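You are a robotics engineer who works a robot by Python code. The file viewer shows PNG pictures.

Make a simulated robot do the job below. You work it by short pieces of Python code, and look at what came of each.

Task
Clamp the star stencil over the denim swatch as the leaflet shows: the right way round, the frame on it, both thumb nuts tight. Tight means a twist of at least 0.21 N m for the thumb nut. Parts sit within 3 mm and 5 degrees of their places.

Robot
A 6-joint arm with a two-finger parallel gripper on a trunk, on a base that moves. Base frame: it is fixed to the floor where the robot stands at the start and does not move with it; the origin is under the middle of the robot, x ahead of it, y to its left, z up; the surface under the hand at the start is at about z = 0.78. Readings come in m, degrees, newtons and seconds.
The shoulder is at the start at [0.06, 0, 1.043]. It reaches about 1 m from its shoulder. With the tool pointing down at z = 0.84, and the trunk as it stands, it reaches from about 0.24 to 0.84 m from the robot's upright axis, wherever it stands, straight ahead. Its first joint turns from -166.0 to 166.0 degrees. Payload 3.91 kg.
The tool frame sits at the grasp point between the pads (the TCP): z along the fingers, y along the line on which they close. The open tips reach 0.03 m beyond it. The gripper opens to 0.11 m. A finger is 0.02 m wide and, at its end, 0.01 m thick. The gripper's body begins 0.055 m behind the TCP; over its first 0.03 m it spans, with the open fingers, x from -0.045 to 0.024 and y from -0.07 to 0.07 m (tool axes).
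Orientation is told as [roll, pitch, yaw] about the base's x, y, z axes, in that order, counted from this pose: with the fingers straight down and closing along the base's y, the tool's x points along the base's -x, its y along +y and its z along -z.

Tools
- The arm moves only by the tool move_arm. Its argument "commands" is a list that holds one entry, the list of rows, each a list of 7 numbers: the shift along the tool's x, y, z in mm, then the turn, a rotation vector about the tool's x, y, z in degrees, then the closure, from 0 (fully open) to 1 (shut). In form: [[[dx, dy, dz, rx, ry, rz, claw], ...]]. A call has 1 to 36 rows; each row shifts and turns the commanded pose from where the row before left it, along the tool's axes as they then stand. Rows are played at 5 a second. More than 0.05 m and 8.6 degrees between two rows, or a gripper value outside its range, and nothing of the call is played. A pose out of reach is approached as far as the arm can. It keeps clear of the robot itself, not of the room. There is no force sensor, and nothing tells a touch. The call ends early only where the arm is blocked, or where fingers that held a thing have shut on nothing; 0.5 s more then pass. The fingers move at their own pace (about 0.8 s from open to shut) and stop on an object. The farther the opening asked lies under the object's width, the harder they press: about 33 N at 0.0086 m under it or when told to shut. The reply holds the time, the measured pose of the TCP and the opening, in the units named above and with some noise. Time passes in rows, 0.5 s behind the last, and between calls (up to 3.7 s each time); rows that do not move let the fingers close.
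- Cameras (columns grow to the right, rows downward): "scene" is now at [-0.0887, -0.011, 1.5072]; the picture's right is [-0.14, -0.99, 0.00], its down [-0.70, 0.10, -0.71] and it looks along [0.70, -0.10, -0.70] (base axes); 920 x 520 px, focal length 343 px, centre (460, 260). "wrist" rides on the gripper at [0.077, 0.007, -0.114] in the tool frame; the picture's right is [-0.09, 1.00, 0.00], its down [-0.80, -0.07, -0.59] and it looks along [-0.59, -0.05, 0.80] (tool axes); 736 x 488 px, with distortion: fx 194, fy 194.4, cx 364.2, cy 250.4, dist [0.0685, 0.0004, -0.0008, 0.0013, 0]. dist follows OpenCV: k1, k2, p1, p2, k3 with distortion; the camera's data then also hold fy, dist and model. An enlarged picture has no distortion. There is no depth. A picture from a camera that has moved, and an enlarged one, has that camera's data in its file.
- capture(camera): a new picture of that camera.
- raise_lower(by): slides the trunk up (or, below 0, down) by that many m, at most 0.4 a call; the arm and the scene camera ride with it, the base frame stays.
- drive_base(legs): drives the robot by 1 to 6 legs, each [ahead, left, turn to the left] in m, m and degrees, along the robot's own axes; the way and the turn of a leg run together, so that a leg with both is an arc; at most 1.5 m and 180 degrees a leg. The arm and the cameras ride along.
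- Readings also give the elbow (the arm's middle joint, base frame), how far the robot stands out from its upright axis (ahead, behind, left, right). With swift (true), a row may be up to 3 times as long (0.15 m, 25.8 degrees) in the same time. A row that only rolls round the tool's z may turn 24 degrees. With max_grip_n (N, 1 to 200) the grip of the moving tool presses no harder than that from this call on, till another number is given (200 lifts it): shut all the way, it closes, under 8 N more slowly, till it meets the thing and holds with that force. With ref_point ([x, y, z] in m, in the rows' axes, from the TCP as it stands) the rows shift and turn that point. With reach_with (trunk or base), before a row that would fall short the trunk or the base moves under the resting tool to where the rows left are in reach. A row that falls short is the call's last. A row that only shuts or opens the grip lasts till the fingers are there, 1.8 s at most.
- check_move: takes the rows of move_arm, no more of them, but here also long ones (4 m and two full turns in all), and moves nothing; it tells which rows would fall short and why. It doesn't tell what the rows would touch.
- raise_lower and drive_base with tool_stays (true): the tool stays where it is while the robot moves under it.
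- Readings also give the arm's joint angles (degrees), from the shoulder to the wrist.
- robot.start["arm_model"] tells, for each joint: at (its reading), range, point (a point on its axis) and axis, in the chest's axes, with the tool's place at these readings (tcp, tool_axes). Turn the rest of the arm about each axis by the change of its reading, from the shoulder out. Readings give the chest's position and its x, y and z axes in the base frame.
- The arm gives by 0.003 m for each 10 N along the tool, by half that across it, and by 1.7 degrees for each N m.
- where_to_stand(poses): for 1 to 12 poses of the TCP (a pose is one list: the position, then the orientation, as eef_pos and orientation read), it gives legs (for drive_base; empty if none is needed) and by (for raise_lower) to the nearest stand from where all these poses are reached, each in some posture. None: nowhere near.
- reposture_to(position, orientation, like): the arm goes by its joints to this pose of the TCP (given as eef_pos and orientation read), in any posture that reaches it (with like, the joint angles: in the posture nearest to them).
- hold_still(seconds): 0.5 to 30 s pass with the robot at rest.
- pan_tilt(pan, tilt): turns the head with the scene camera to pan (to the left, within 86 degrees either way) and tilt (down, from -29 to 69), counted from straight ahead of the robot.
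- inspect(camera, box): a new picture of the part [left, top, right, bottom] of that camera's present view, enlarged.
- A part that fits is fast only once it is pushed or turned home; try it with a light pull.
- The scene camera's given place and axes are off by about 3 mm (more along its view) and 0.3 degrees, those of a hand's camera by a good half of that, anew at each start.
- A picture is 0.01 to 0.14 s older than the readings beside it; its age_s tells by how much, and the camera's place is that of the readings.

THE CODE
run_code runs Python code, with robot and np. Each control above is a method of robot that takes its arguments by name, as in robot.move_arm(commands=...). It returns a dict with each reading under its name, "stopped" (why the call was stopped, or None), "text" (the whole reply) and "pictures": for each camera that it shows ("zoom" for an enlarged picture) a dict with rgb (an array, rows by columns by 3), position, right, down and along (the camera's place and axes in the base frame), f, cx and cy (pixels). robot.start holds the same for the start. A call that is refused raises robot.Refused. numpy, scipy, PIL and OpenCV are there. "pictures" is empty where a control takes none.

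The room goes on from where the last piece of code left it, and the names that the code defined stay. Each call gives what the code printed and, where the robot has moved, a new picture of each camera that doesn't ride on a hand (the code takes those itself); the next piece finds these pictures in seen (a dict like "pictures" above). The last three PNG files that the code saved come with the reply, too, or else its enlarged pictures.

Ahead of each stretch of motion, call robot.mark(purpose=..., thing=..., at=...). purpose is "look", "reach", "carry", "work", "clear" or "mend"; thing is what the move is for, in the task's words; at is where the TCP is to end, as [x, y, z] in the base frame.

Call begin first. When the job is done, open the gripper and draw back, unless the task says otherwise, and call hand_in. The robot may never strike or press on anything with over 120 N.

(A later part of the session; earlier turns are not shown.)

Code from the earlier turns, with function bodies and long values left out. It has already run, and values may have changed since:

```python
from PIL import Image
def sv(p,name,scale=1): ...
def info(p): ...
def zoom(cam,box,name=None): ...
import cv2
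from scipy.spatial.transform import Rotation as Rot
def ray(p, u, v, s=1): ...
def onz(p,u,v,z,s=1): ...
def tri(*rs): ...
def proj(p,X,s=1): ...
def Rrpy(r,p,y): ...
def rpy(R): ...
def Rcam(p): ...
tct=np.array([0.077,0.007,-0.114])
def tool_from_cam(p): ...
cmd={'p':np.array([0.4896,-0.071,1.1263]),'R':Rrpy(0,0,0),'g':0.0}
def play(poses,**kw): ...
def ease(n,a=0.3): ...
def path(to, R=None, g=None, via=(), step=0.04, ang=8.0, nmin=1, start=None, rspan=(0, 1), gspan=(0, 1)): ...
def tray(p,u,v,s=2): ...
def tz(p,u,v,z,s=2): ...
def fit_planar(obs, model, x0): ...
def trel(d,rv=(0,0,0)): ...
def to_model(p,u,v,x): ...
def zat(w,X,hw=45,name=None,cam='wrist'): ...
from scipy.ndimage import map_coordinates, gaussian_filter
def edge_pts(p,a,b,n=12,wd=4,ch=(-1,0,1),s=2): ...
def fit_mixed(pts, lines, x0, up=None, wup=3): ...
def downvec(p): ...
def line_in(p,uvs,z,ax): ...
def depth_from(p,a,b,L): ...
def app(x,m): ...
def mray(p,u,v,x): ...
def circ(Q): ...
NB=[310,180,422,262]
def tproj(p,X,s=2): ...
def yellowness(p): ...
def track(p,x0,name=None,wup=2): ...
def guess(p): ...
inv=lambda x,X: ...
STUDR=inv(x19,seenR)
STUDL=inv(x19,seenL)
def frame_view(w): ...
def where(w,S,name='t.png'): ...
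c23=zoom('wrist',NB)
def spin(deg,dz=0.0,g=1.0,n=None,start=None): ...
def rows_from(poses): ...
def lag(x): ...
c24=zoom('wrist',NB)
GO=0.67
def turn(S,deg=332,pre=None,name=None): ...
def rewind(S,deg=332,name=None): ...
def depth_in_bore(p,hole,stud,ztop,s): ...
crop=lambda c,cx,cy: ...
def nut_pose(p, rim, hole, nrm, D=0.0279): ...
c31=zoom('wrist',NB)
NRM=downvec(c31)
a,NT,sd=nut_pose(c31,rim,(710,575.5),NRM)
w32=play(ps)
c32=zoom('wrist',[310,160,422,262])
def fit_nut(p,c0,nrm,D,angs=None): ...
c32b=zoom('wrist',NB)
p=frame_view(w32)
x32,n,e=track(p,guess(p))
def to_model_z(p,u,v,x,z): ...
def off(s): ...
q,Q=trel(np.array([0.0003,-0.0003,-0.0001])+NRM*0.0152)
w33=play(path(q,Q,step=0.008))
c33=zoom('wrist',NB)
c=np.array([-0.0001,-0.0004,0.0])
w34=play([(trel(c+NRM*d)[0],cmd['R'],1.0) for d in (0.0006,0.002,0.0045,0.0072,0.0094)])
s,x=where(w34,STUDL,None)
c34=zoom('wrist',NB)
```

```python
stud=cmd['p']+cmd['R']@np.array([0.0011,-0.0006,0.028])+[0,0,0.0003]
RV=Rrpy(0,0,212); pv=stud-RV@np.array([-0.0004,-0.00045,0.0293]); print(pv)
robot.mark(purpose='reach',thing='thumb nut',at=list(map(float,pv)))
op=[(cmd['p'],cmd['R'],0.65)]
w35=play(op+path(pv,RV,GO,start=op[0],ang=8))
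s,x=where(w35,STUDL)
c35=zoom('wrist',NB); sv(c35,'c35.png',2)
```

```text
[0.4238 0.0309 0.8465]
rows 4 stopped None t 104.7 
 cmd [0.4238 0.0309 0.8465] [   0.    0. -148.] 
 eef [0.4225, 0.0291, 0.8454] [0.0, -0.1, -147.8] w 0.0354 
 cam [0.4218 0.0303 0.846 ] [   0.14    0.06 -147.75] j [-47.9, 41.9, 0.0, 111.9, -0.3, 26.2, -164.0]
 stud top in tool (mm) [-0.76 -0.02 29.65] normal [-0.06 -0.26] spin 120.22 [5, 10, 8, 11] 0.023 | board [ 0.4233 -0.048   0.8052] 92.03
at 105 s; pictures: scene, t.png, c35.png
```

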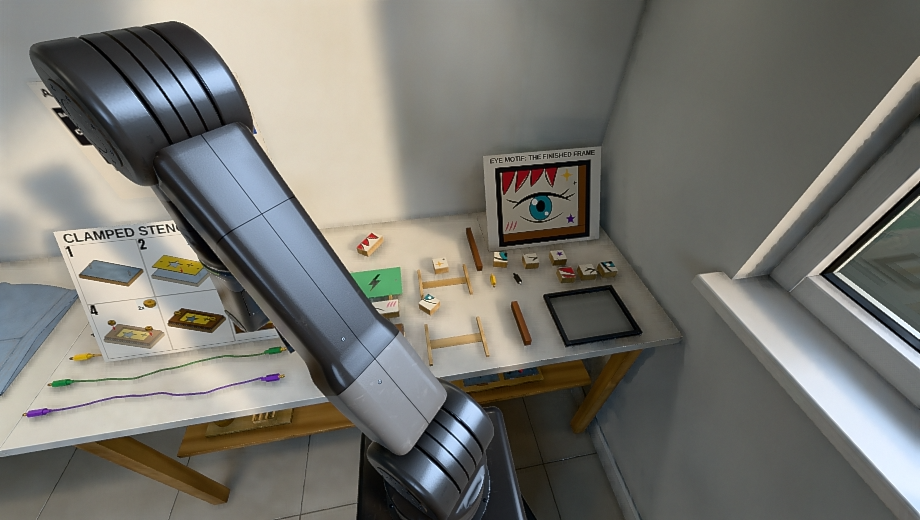

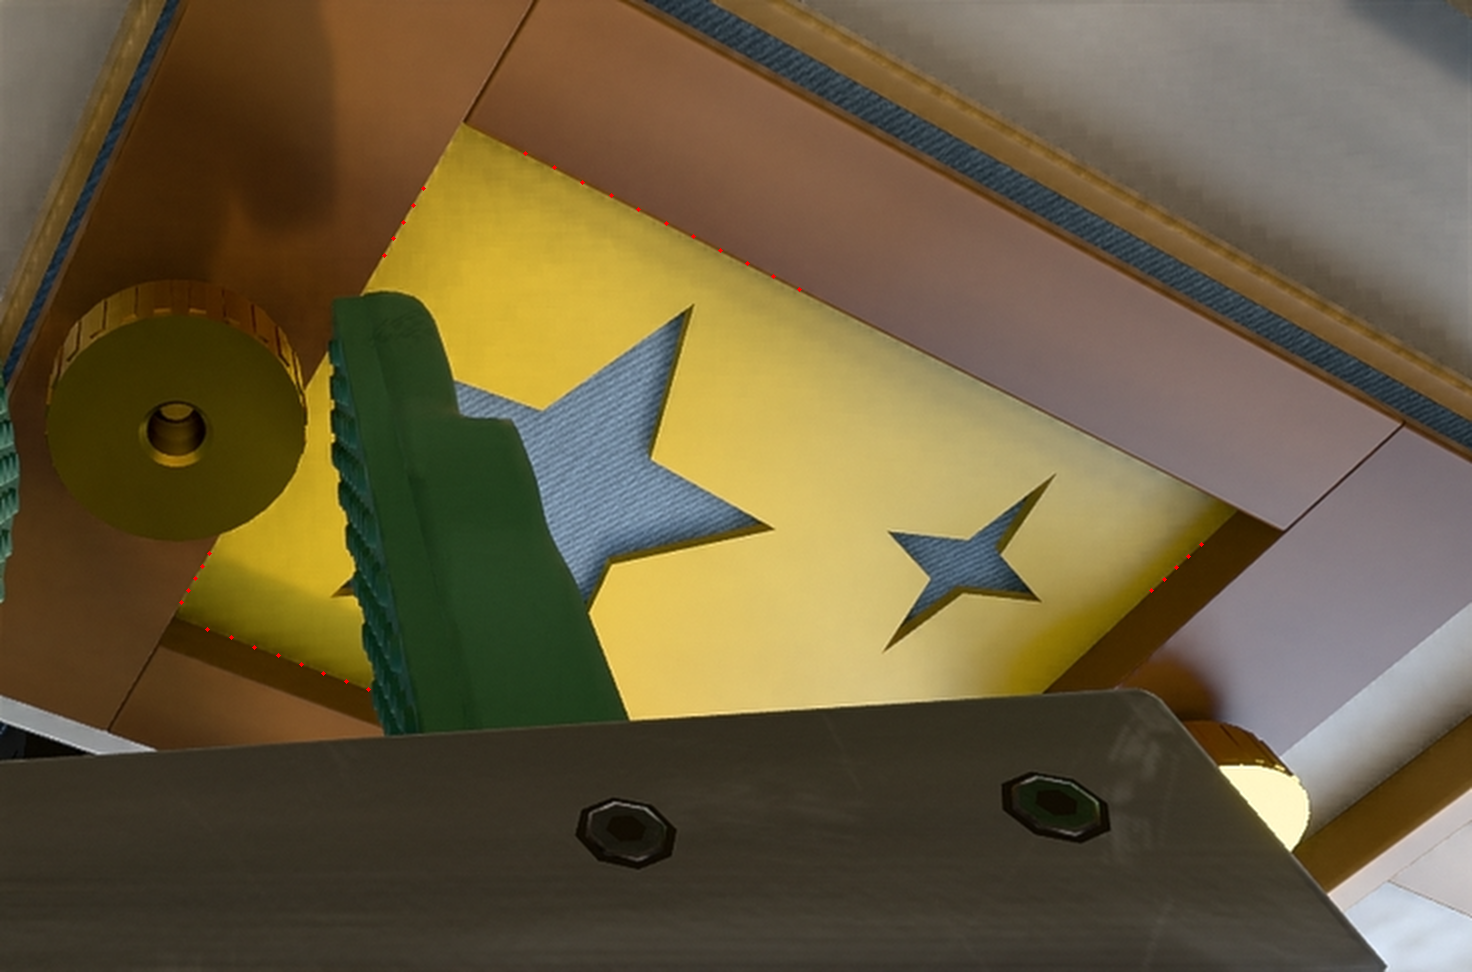

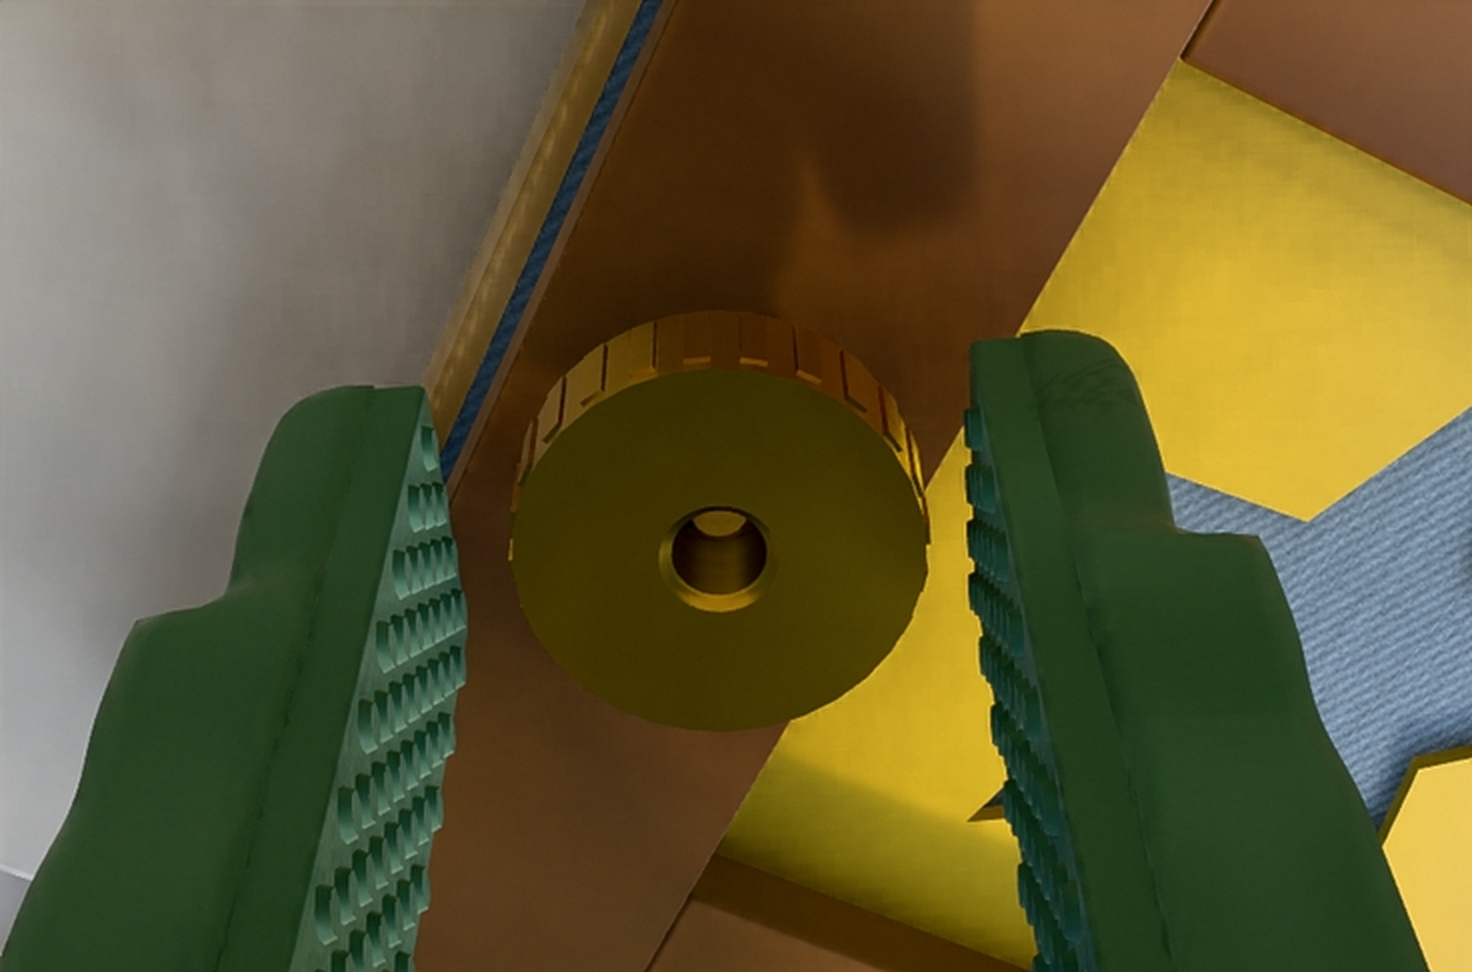

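```python
robot.mark(purpose='work',thing='thumb nut',at=[0.4238,0.031,0.842])
q,Q=trel([-0.0002,0.0002,0.0])
ps=[(q,Q,GO),(q,Q,1.0),(q-[0,0,0.001],Q,1.0)]; ps+=spin(330,0.0009,1.0,start=ps[-1])
w=play(ps,max_grip_n=15); s,x=where(w,STUDL,None); print(' lag',lag(x))
u1=zoom('wrist',NB); sv(u1,'cA.png',1.5)
def rewind2(S,deg=330,up=0.0,name=None):
    ps=[(cmd['p'],cmd['R'],GO)]; ps+=spin(-deg,-up,GO,start=ps[-1])
    w=play(ps); s,x=where(w,S,None); print(' lag',lag(x))
    c=zoom('wrist',NB)
    if name: sv(c,name,1.5)
    return c,s
r1,s=rewind2(STUDL,up=0.001,name='cB.png')
u2=turn(STUDL,330,name='cC.png')
```

```text
rows 17 stopped None t 109.1 
 cmd [0.4237 0.0306 0.8446] [   0.    0. -118.] 
 eef [0.422, 0.0286, 0.8436] [-0.1, -0.1, -117.7] w 0.0269 
 cam [0.4218 0.0291 0.8461] [  -0.03   -0.1  -117.65] j [-47.8, 42.1, 0.0, 111.7, 0.2, 26.2, 165.3]
 stud top in tool (mm) [-0.35 -0.74 28.46] normal [0.1  0.03] spin 150.34 [0, 8, 8, 8] 0.007 | board [ 0.4231 -0.0487  0.8067] 92.01
 lag 0.34
rows 15 stopped None t 113.1 
 cmd [0.4237 0.0306 0.8456] [   0.    0. -148.] 
 eef [0.4244, 0.0283, 0.8445] [0.0, -0.1, -147.9] w 0.0367 
 cam [0.4224 0.0288 0.8461] [   0.12   -0.18 -147.77] j [-47.7, 42.1, 0.0, 111.7, 0.1, 26.2, -164.5]
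 stud top in tool (mm) [-0.82 -0.65 28.5 ] normal [ 0.18 -0.26] spin 120.1 [5, 10, 8, 11] 0.025 | board [ 0.4236 -0.049   0.8065] 92.13
 lag 0.1
rows 15 stopped None t 117.4 
 cmd [0.4237 0.0306 0.8447] [   0.    0. -118.] 
 eef [0.4234, 0.0279, 0.8436] [-0.2, -0.1, -118.1] w 0.0269 
 cam [0.4218 0.0284 0.8447] [  -0.25   -0.26 -118.26] j [-47.7, 42.3, 0.0, 111.6, 0.5, 26.3, 165.5]
 stud top in tool (mm) [-0.24 -0.85 27.11] normal [0.26 0.25] spin 149.85 [0, 8, 8, 7] 0.003 | board [ 0.4227 -0.0493  0.8066] 91.88
 lag -0.15
at 117 s; pictures: scene, cA.png, cB.png, cC.png
```

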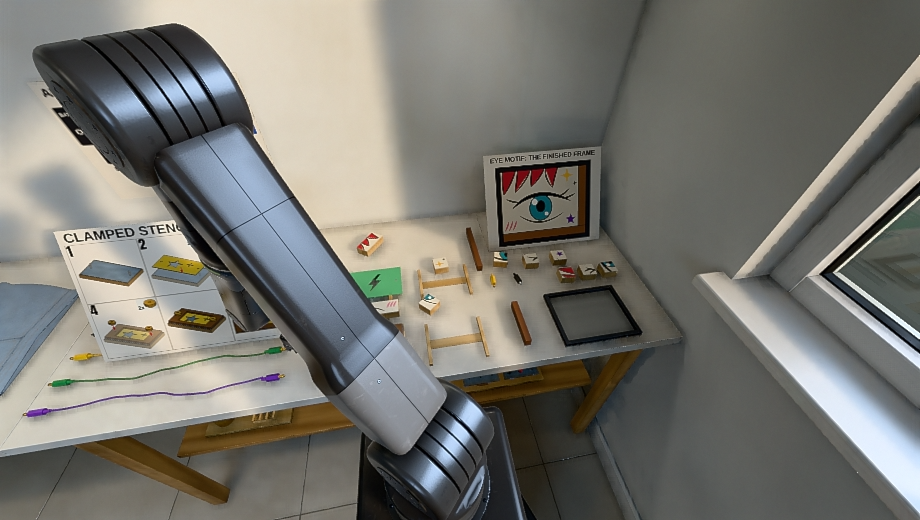

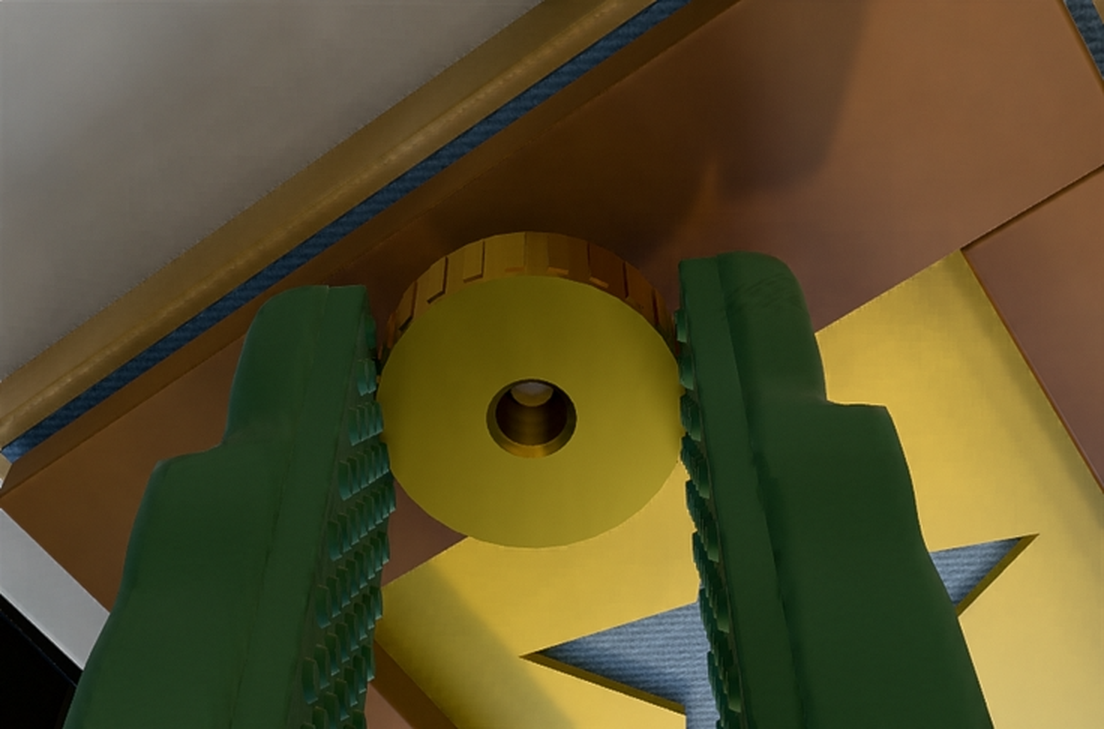

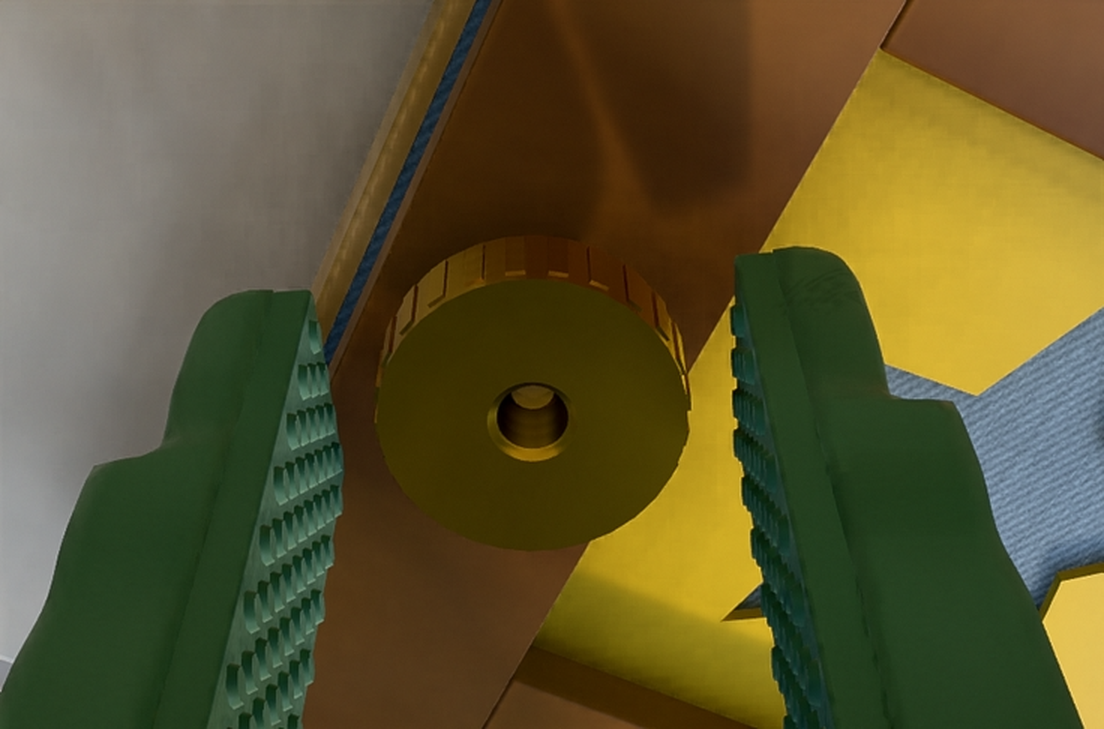

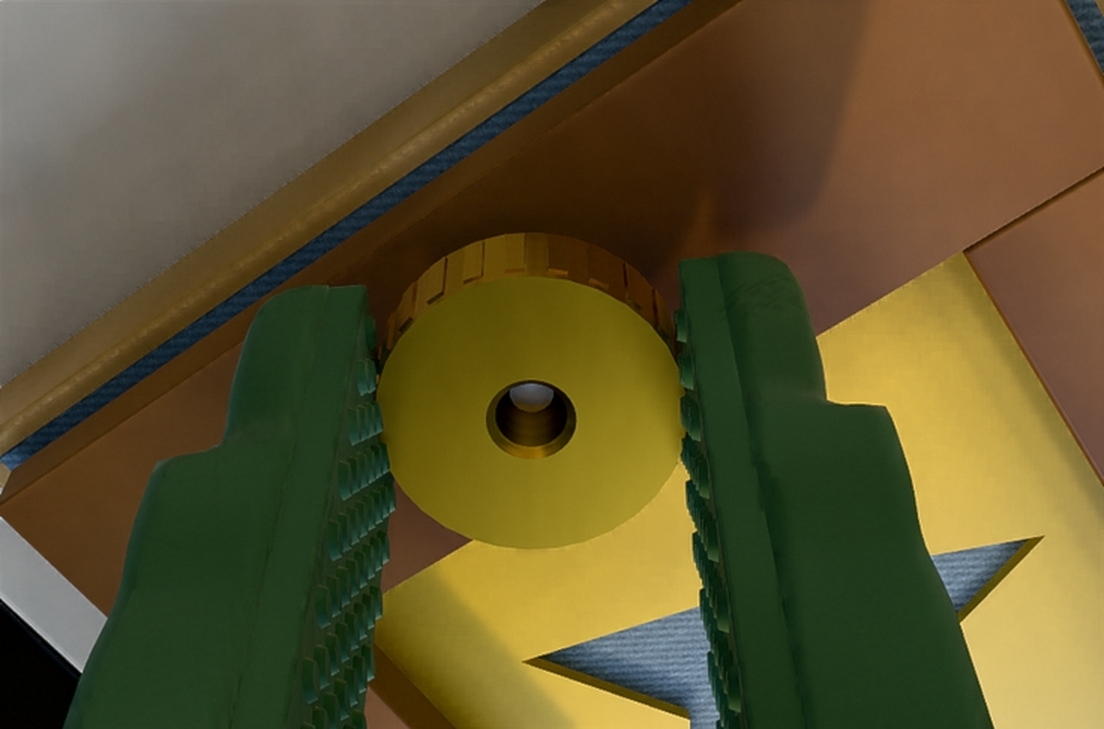

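```python
r2,s=rewind2(STUDL,up=0.0002)
u3=turn(STUDL,330,name='cA.png')
r3,s=rewind2(STUDL,up=0.0002,name='cB.png')
u4=turn(STUDL,330,name='cC.png')
```

```text
rows 15 stopped None t 121.3 
 cmd [0.4237 0.0306 0.8449] [   0.    0. -148.] 
 eef [0.424, 0.0291, 0.8438] [0.2, -0.1, -147.7] w 0.0366 
 cam [0.423  0.0285 0.8443] [   0.26   -0.1  -147.73] j [-47.8, 42.3, 0.0, 111.8, -0.2, 25.9, -164.2]
 stud top in tool (mm) [-1.21 -0.72 26.83] normal [ 0.1 -0.3] spin 120.23 [5, 10, 8, 11] 0.018 | board [ 0.4238 -0.0495  0.8064] 92.04
 lag 0.23
rows 15 stopped None t 125.5 
 cmd [0.4237 0.0306 0.844 ] [   0.    0. -118.] 
 eef [0.4243, 0.0287, 0.8425] [-0.4, -0.3, -118.1] w 0.0267 
 cam [0.4226 0.0295 0.843 ] [  -0.29   -0.36 -118.07] j [-47.7, 42.6, 0.0, 111.5, 0.5, 26.3, 165.4]
 stud top in tool (mm) [-0.45 -0.82 25.79] normal [0.36 0.29] spin 149.89 [0, 8, 7, 7] 0.006 | board [ 0.4237 -0.0484  0.8062] 92.04
 lag -0.11
rows 15 stopped None t 129.5 
 cmd [0.4237 0.0306 0.8442] [   0.    0. -148.] 
 eef [0.4251, 0.0266, 0.8428] [0.1, 0.0, -147.9] w 0.0368 
 cam [0.4214 0.0287 0.8443] [   0.17   -0.11 -147.88] j [-47.7, 42.4, 0.0, 111.8, -0.1, 25.8, -164.2]
 stud top in tool (mm) [-0.55 -0.98 26.04] normal [ 0.1 -0.2] spin 120.04 [5, 10, 8, 11] 0.025 | board [ 0.4226 -0.0487  0.8073] 92.08
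 lag 0.04
rows 15 stopped None t 133.8 
 cmd [0.4237 0.0306 0.8433] [   0.    0. -118.] 
 eef [0.4223, 0.0281, 0.8415] [-0.3, -0.3, -117.9] w 0.0268 
 cam [0.4224 0.0299 0.8435] [  -0.11   -0.37 -117.9 ] j [-47.8, 42.7, 0.0, 111.6, 0.2, 26.0, 165.5]
 stud top in tool (mm) [-0.35 -0.75 24.97] normal [0.37 0.11] spin 150.32 [0, 8, 7, 7] 0.002 | board [ 0.4232 -0.048   0.8075] 91.79
 lag 0.32
at 134 s; pictures: scene, cA.png, cB.png, cC.png
```

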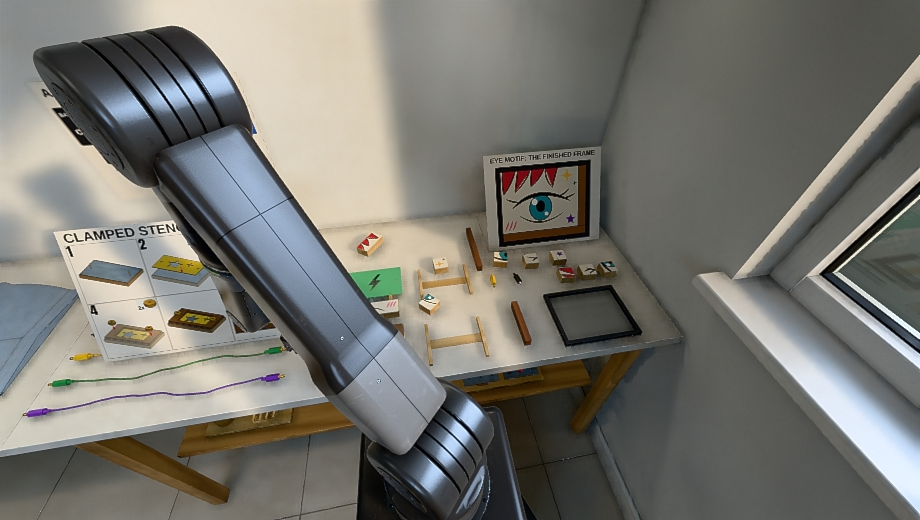

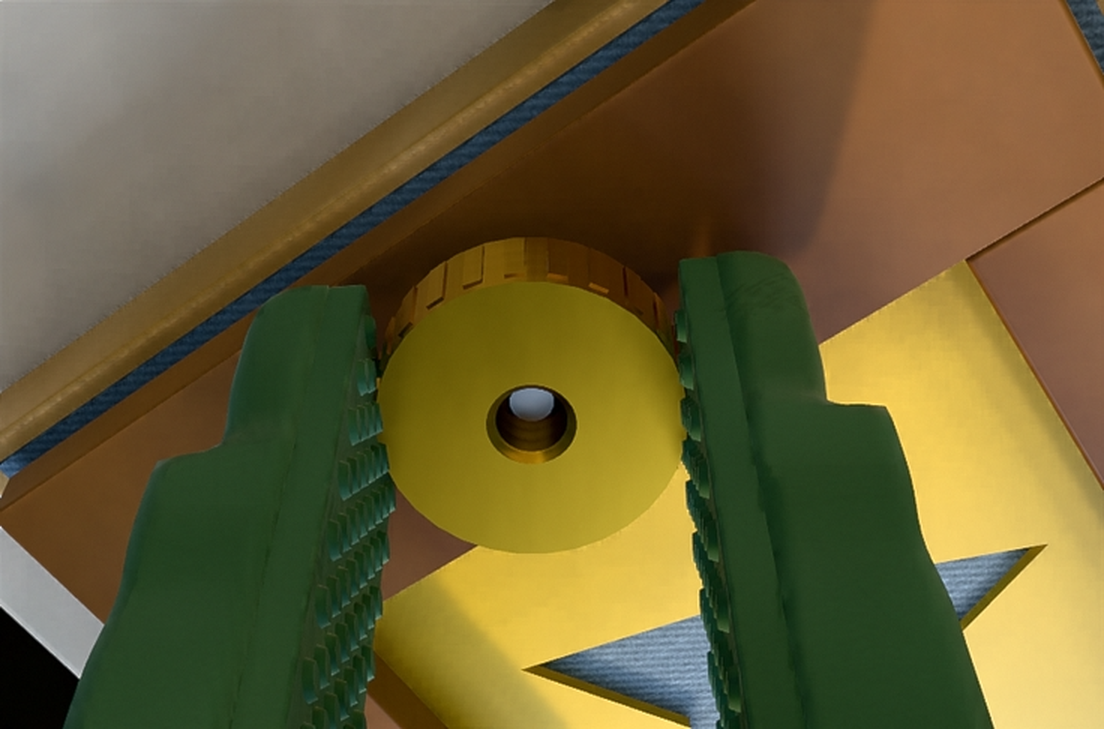

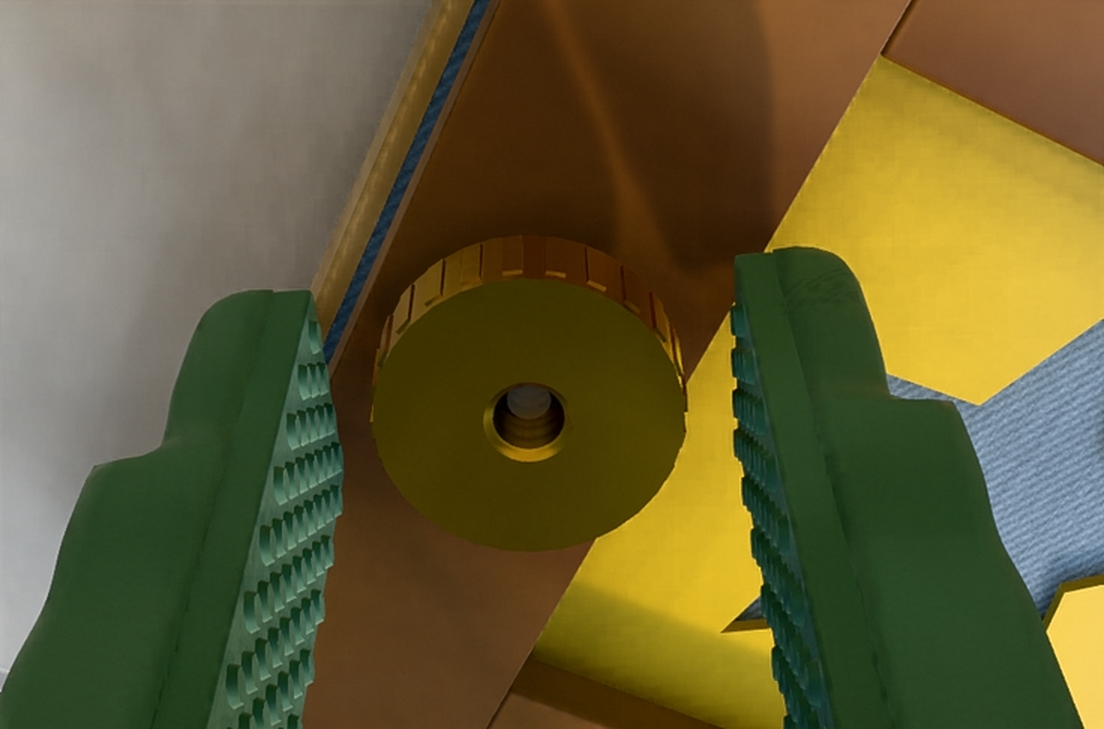

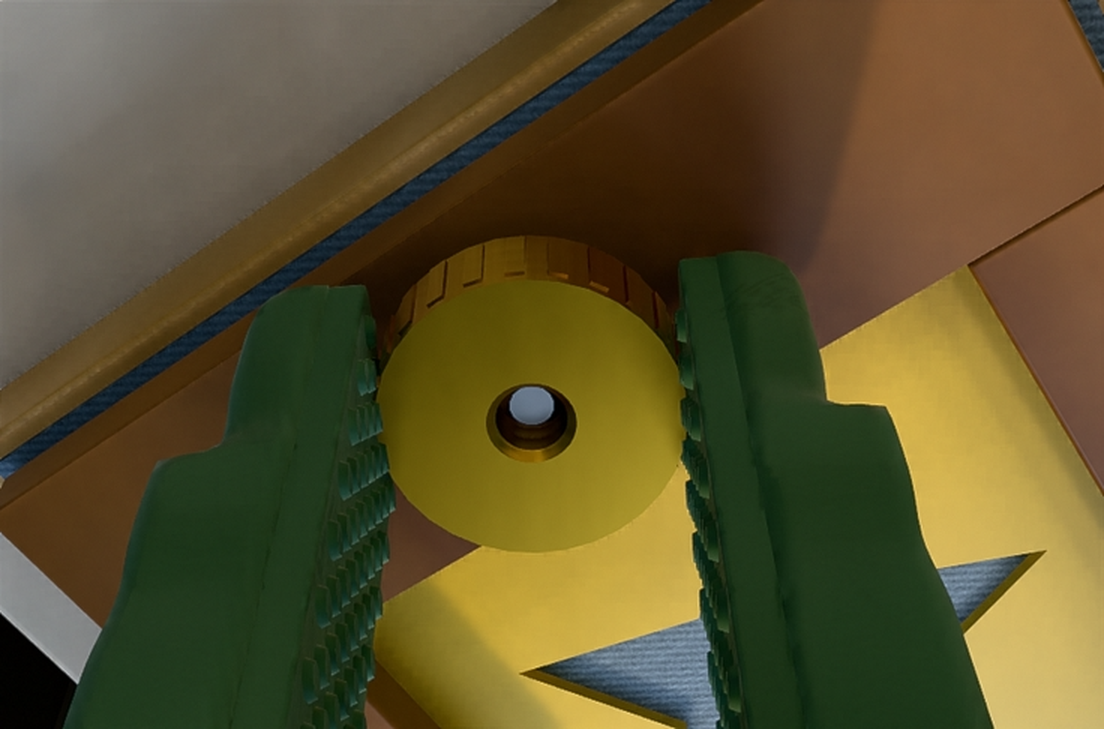

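```python
ps=[(cmd['p'],cmd['R'],GO)]; ps+=spin(-210,-0.0001,GO,start=ps[-1])
ps+=[(ps[-1][0],ps[-1][1],1.0)]; ps+=spin(90,0.00025,1.0,start=ps[-1])
w=play(ps,max_grip_n=200); s,x=where(w,STUDL); print(' lag',lag(x))
v1=zoom('wrist',NB); sv(v1,'v1.png',2)
```

```text
rows 15 stopped None t 138.4 
 cmd [0.4237 0.0306 0.8431] [0. 0. 2.] 
 eef [0.4226, 0.0278, 0.8406] [-0.1, 0.3, 2.3] w 0.0264 
 cam [0.421  0.0274 0.8412] [-0.2   0.23  2.36] j [-47.8, 42.8, 0.0, 111.8, 0.3, 25.7, 45.2]
 stud top in tool (mm) [ 0.65 -0.46 24.34] normal [-0.41  0.29] spin -89.68 [10, 10, 30, 21] 0.027 | board [ 0.4225 -0.051   0.8058] 92.04
 lag 0.32
at 138 s; pictures: scene, t.png, v1.png
```

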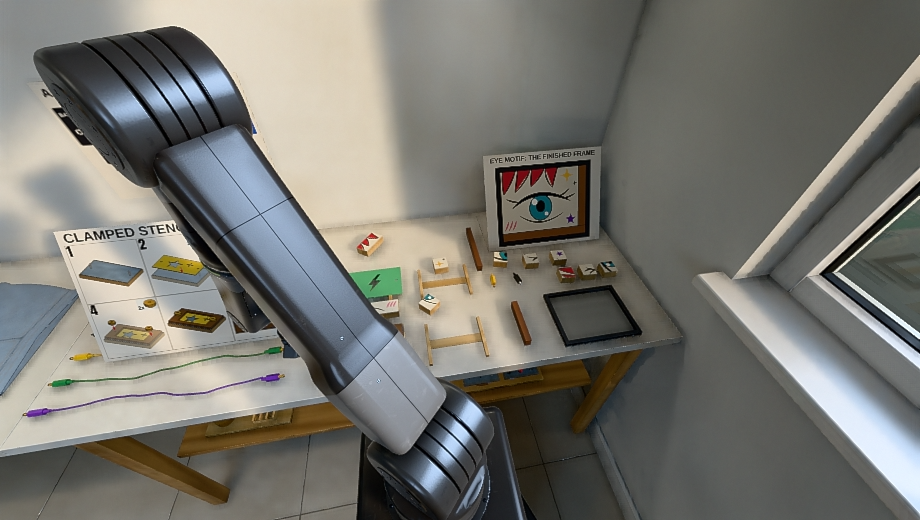

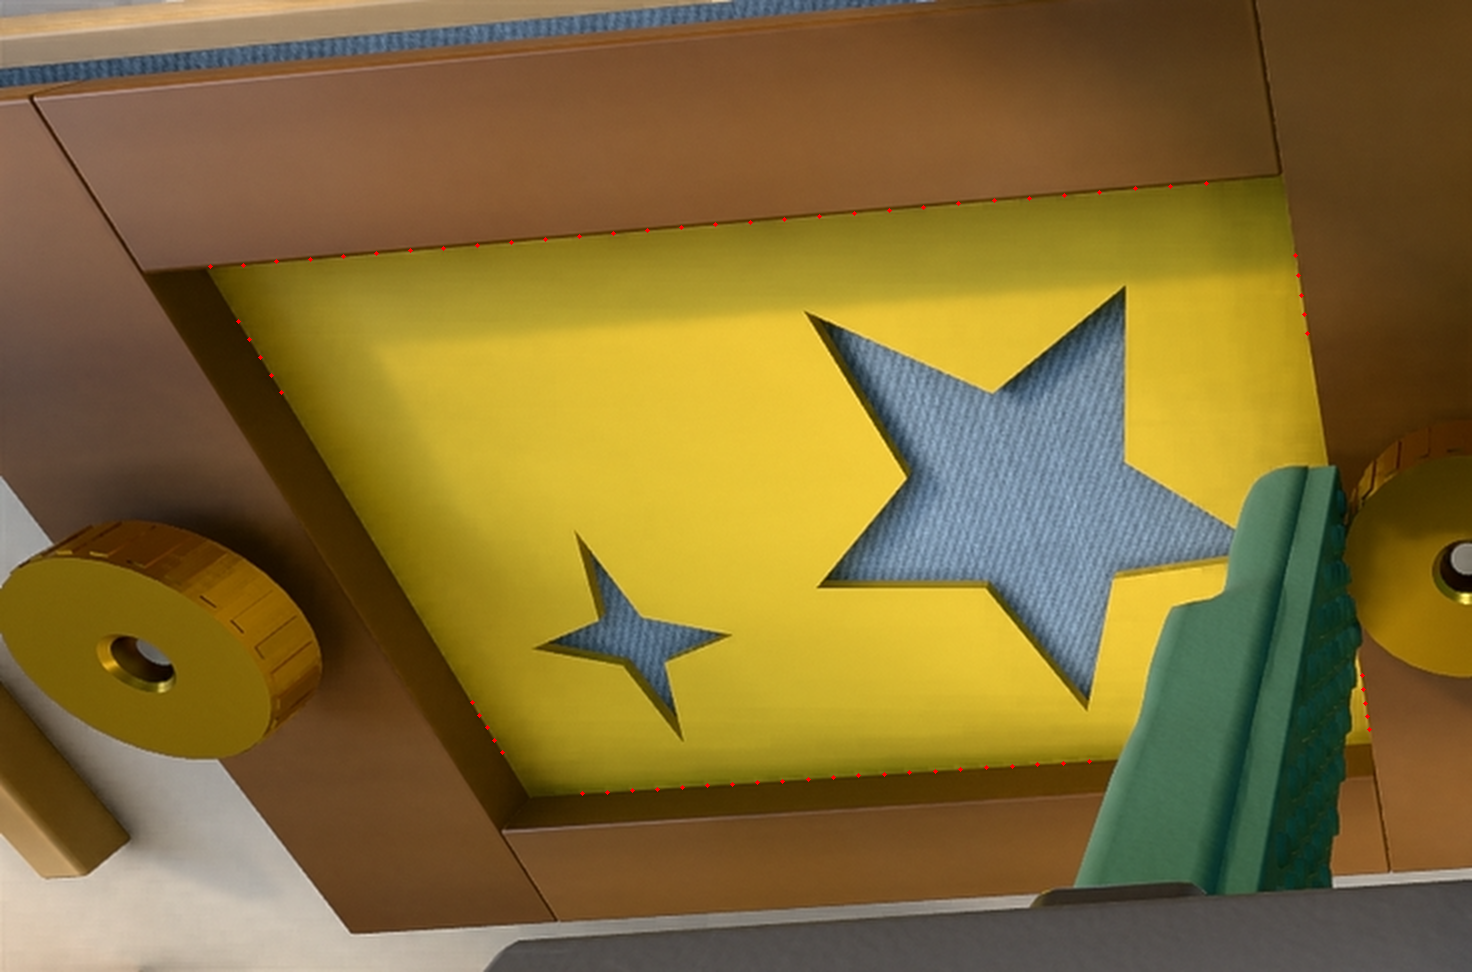

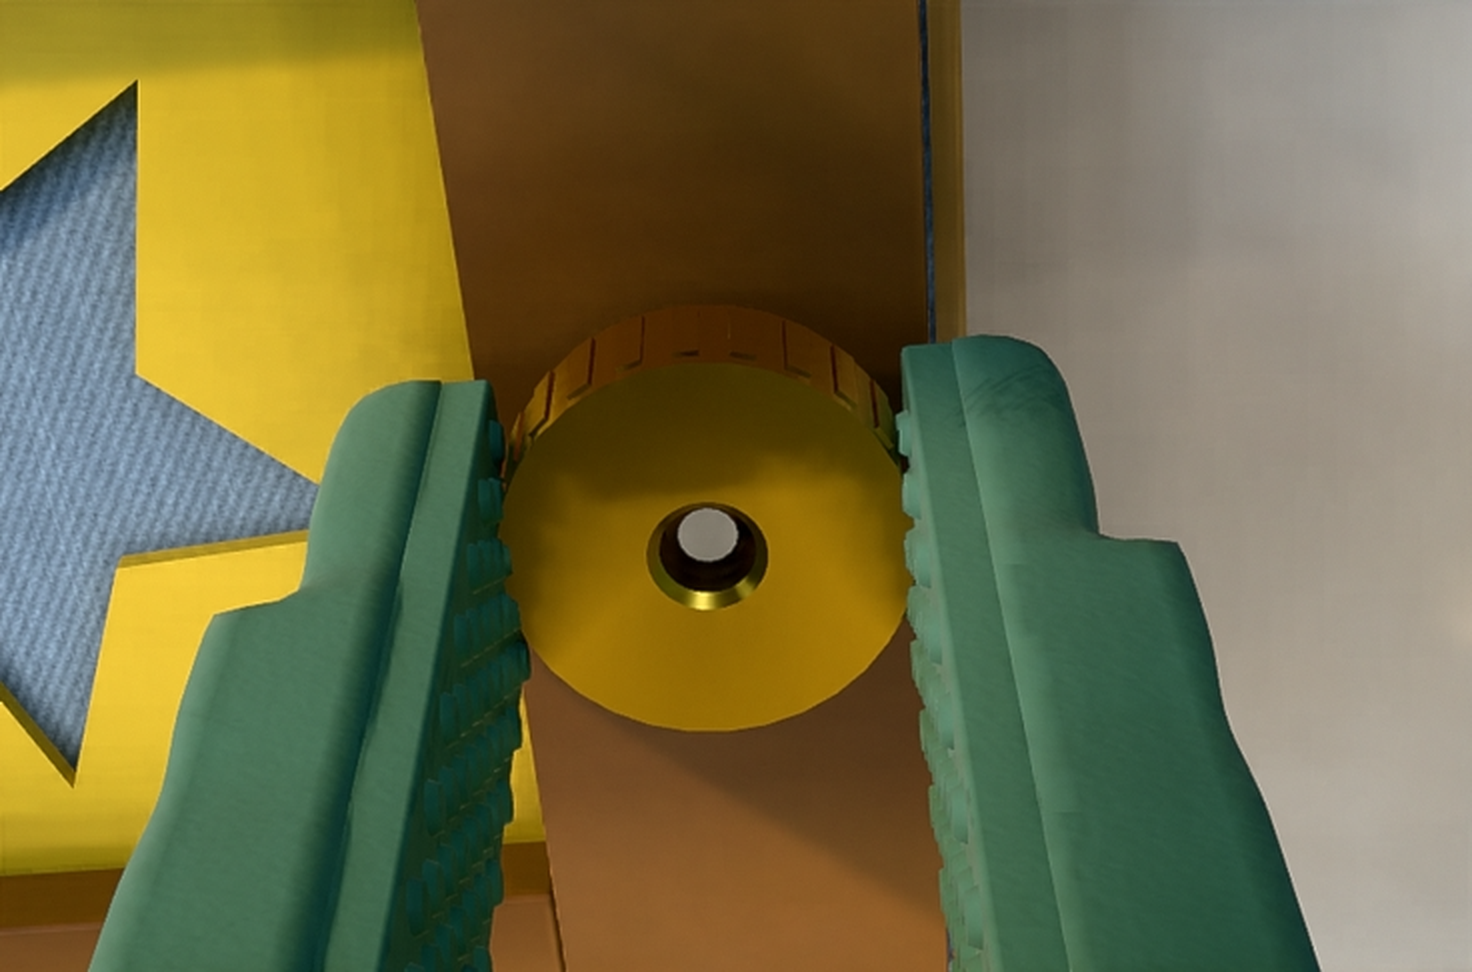

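```python
V=[v1]
for i in range(5):
    w=play(spin(11,0.0,1.0,n=2)); s,x=where(w,STUDL,None); L=lag(x); print(' lag',L)
    V.append(zoom('wrist',NB))
    if L>0.8: break
I=np.vstack([cv2.resize(c['rgb'][140:215,235:475],None,fx=4,fy=3,interpolation=cv2.INTER_CUBIC) for c in V])
Image.fromarray(np.clip(I*1.8,0,255).astype(np.uint8)).save('cmp.png'); sv(V[-1],'v2.png',2)
```

```text
rows 2 stopped None t 139.2 
 cmd [0.4237 0.0306 0.8431] [ 0.  0. -9.] 
 eef [0.4225, 0.0278, 0.8405] [-0.3, 0.0, -8.7] w 0.0264 
 cam [0.4212 0.0277 0.8414] [-0.2   0.05 -8.63] j [-47.8, 42.8, 0.0, 111.8, -0.1, 25.6, 56.6]
 stud top in tool (mm) [ 0.68 -0.48 24.18] normal [-0.19  0.45] spin -100.64 [10, 10, 29, 19] 0.022 | board [ 0.4226 -0.0505  0.8059] 92.01
 lag 0.36
rows 2 stopped None t 139.9 
 cmd [0.4237 0.0306 0.8431] [  0.   0. -20.] 
 eef [0.4226, 0.0279, 0.8405] [-0.4, 0.0, -19.6] w 0.0264 
 cam [0.4216 0.028  0.8418] [ -0.35  -0.02 -19.61] j [-47.9, 42.8, 0.0, 111.8, -0.2, 25.7, 67.7]
 stud top in tool (mm) [ 0.64 -0.45 24.2 ] normal [0.02 0.48] spin -111.47 [5, 10, 29, 5] 0.022 | board [ 0.4227 -0.0502  0.8064] 91.87
 lag 0.53
rows 2 stopped None t 140.6 
 cmd [0.4237 0.0306 0.8431] [  0.   0. -31.] 
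 eef [0.4227, 0.0277, 0.8405] [-0.2, 0.3, -30.9] w 0.0264 
 cam [0.421 0.028 0.842] [ -0.28   0.2  -30.81] j [-47.6, 42.8, 0.0, 111.7, 0.6, 25.8, 78.0]
 stud top in tool (mm) [ 0.7  -0.43 24.17] normal [-0.19  0.34] spin -122.66 [5, 10, 29, 9] 0.021 | board [ 0.422  -0.0499  0.8067] 91.86
 lag 0.34
rows 2 stopped None t 141.3 
 cmd [0.4237 0.0306 0.8431] [  0.   0. -42.] 
 eef [0.4226, 0.0278, 0.8405] [-0.4, -0.1, -41.5] w 0.0264 
 cam [0.4209 0.0286 0.8421] [ -0.3  -0.2 -41.4] j [-47.9, 42.8, 0.0, 111.8, -0.3, 25.7, 89.6]
 stud top in tool (mm) [ 0.74 -0.42 24.07] normal [0.21 0.29] spin -133.25 [0, 10, 24, 8] 0.019 | board [ 0.422  -0.0492  0.807 ] 91.84
 lag 0.75
rows 2 stopped None t 142.0 
 cmd [0.4237 0.0306 0.8431] [  0.   0. -53.] 
 eef [0.4228, 0.0275, 0.8405] [-0.2, -0.2, -52.1] w 0.0265 
 cam [0.4225 0.0279 0.8408] [ -0.24  -0.32 -52.01] j [-47.8, 42.8, 0.0, 111.8, -0.4, 25.7, 100.3]
 stud top in tool (mm) [ 1.19 -0.47 24.08] normal [0.32 0.24] spin -143.98 [0, 8, 20, 6] 0.02 | board [ 0.4235 -0.0494  0.8057] 91.97
 lag 1.02
at 142 s; pictures: scene, cmp.png, v2.png
```

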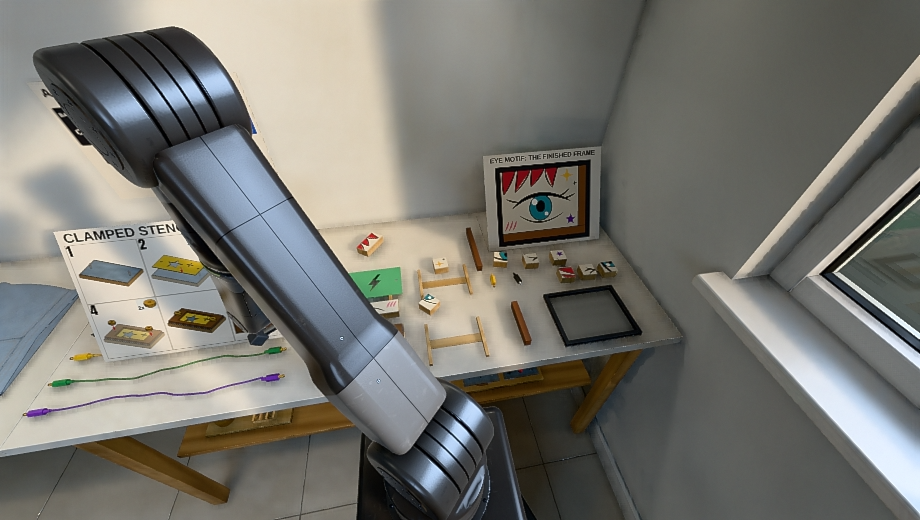

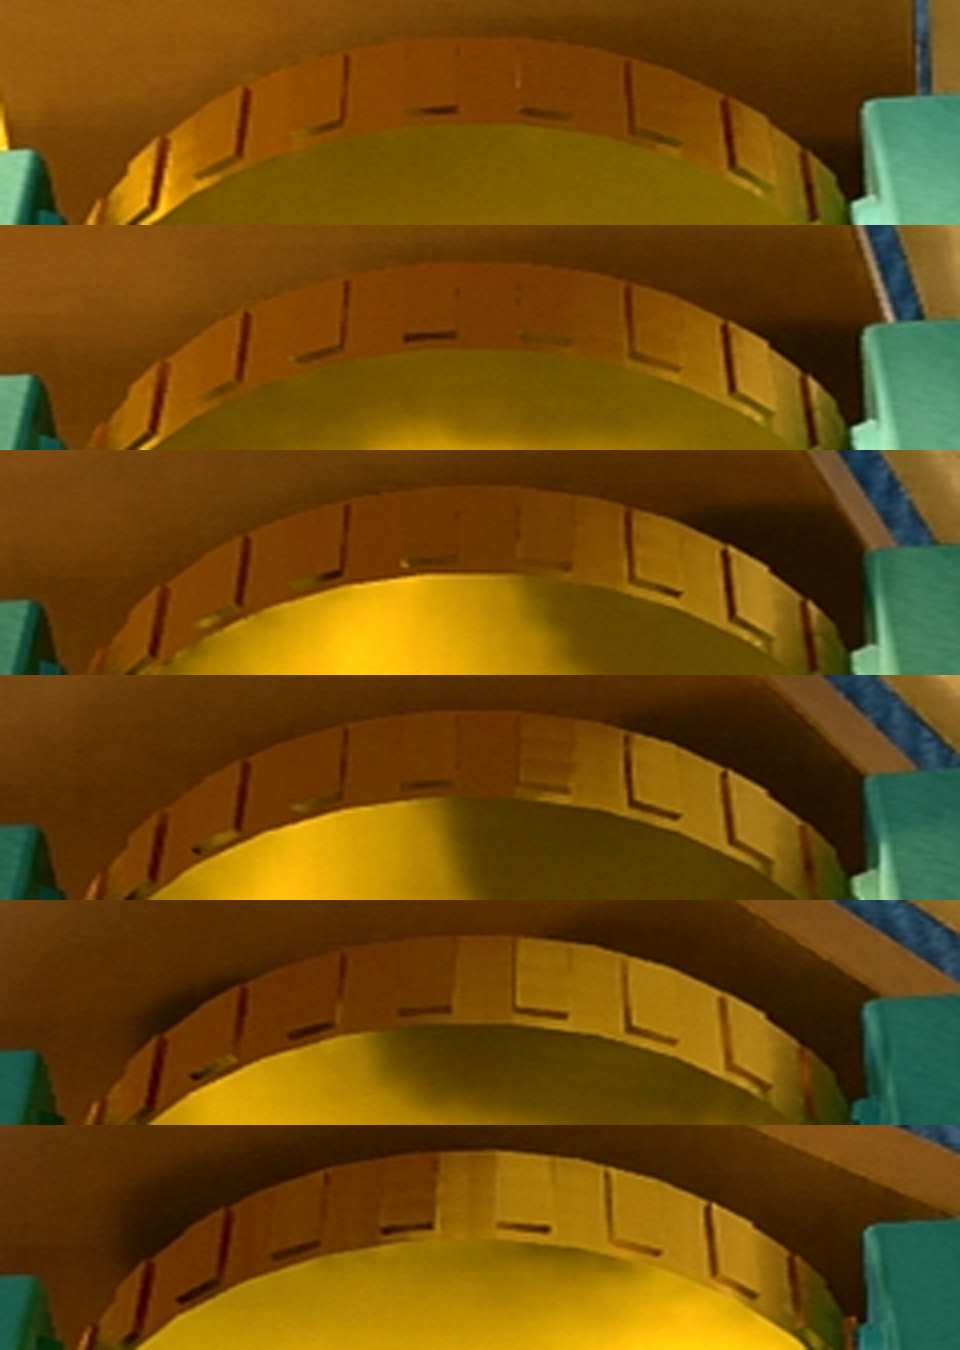

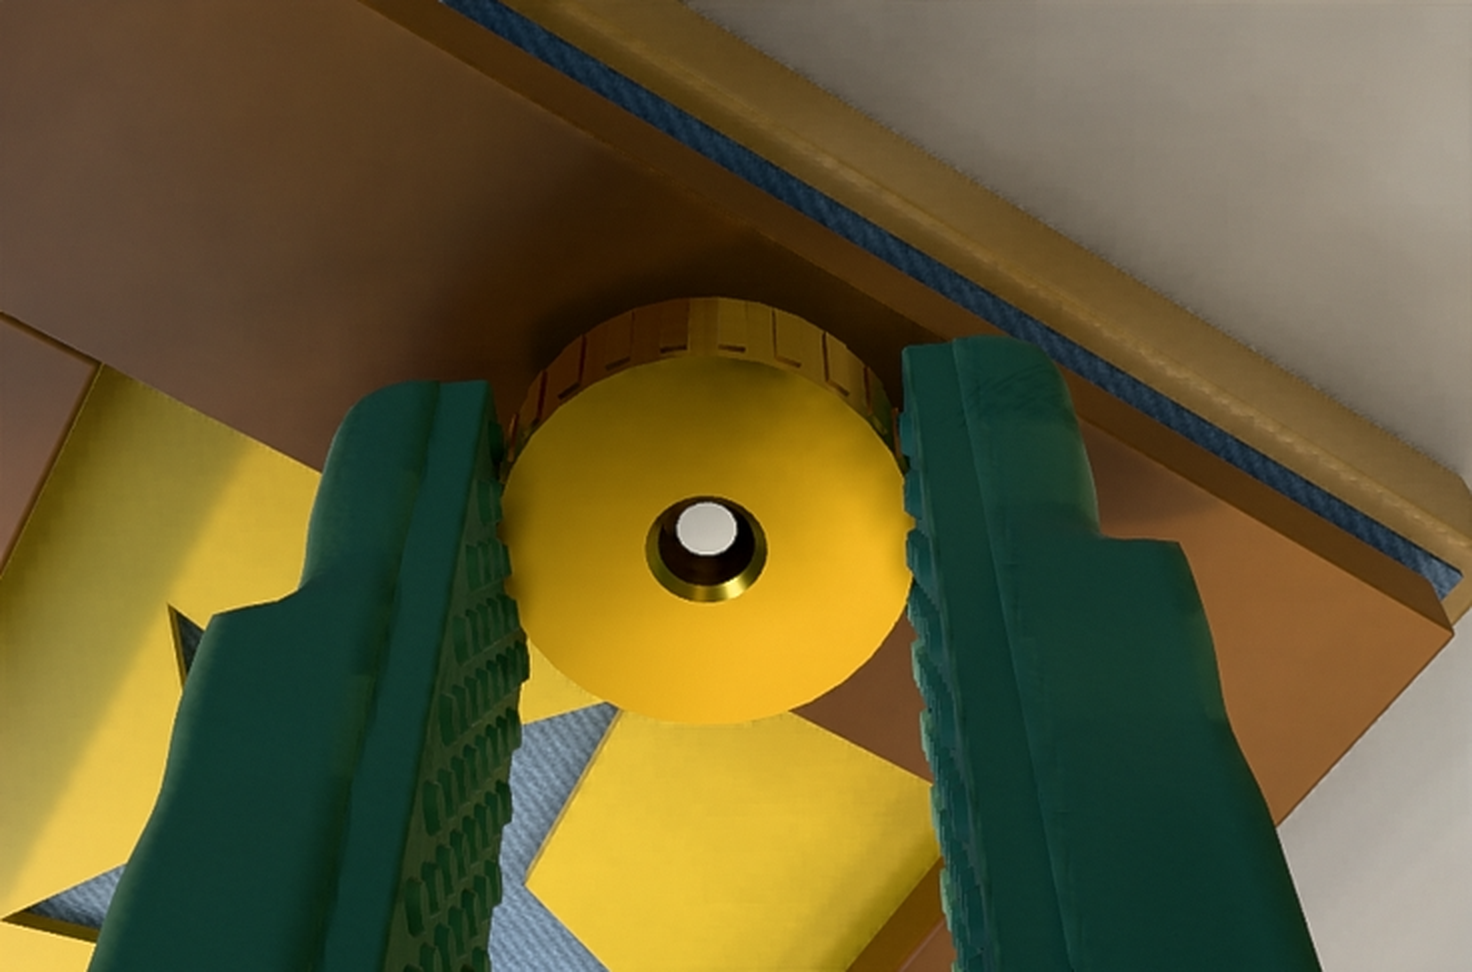

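```python
p0=cmd['p'].copy(); up=p0+[0,-0.02,0.17]
robot.mark(purpose='clear',thing='thumb nut',at=list(map(float,up)))
op=[(p0,cmd['R'],0.55)]
w40=play(op+path(up,None,0.0,via=[p0+[0,0,0.08]],start=op[0],step=0.04))
p=zat(w40,[0.4235,-0.0495,0.81],110,'fin.png')
x,n,e=track(p,guess(p)); tp,tR=tool_from_cam(p); print(tp+tR@x[:3],rpy(tR@Rot.from_rotvec(x[3:]).as_matrix()),n,e)
sv(w40,'w40.png',2)
zf=zoom('scene',[300,190,660,400]); sv(zf,'zf.png',1.5)
```

```text
rows 7 stopped None t 144.3 
 cmd [0.4237 0.0106 1.0131] [  0.   0. -53.] 
 eef [0.423, 0.007, 1.0111] [0.1, 0.1, -53.1] w 0.1098 
 cam [0.4237 0.0074 1.0113] [  0.02  -0.02 -52.94] j [-45.4, 18.6, 0.0, 107.0, 0.1, 54.3, 98.4]
[ 0.4234 -0.0513  0.8057] [-0.0038 -0.0209 92.0062] [10, 10, 30, 30] 0.046
at 144 s; pictures: scene, fin.png, w40.png, zf.png
```

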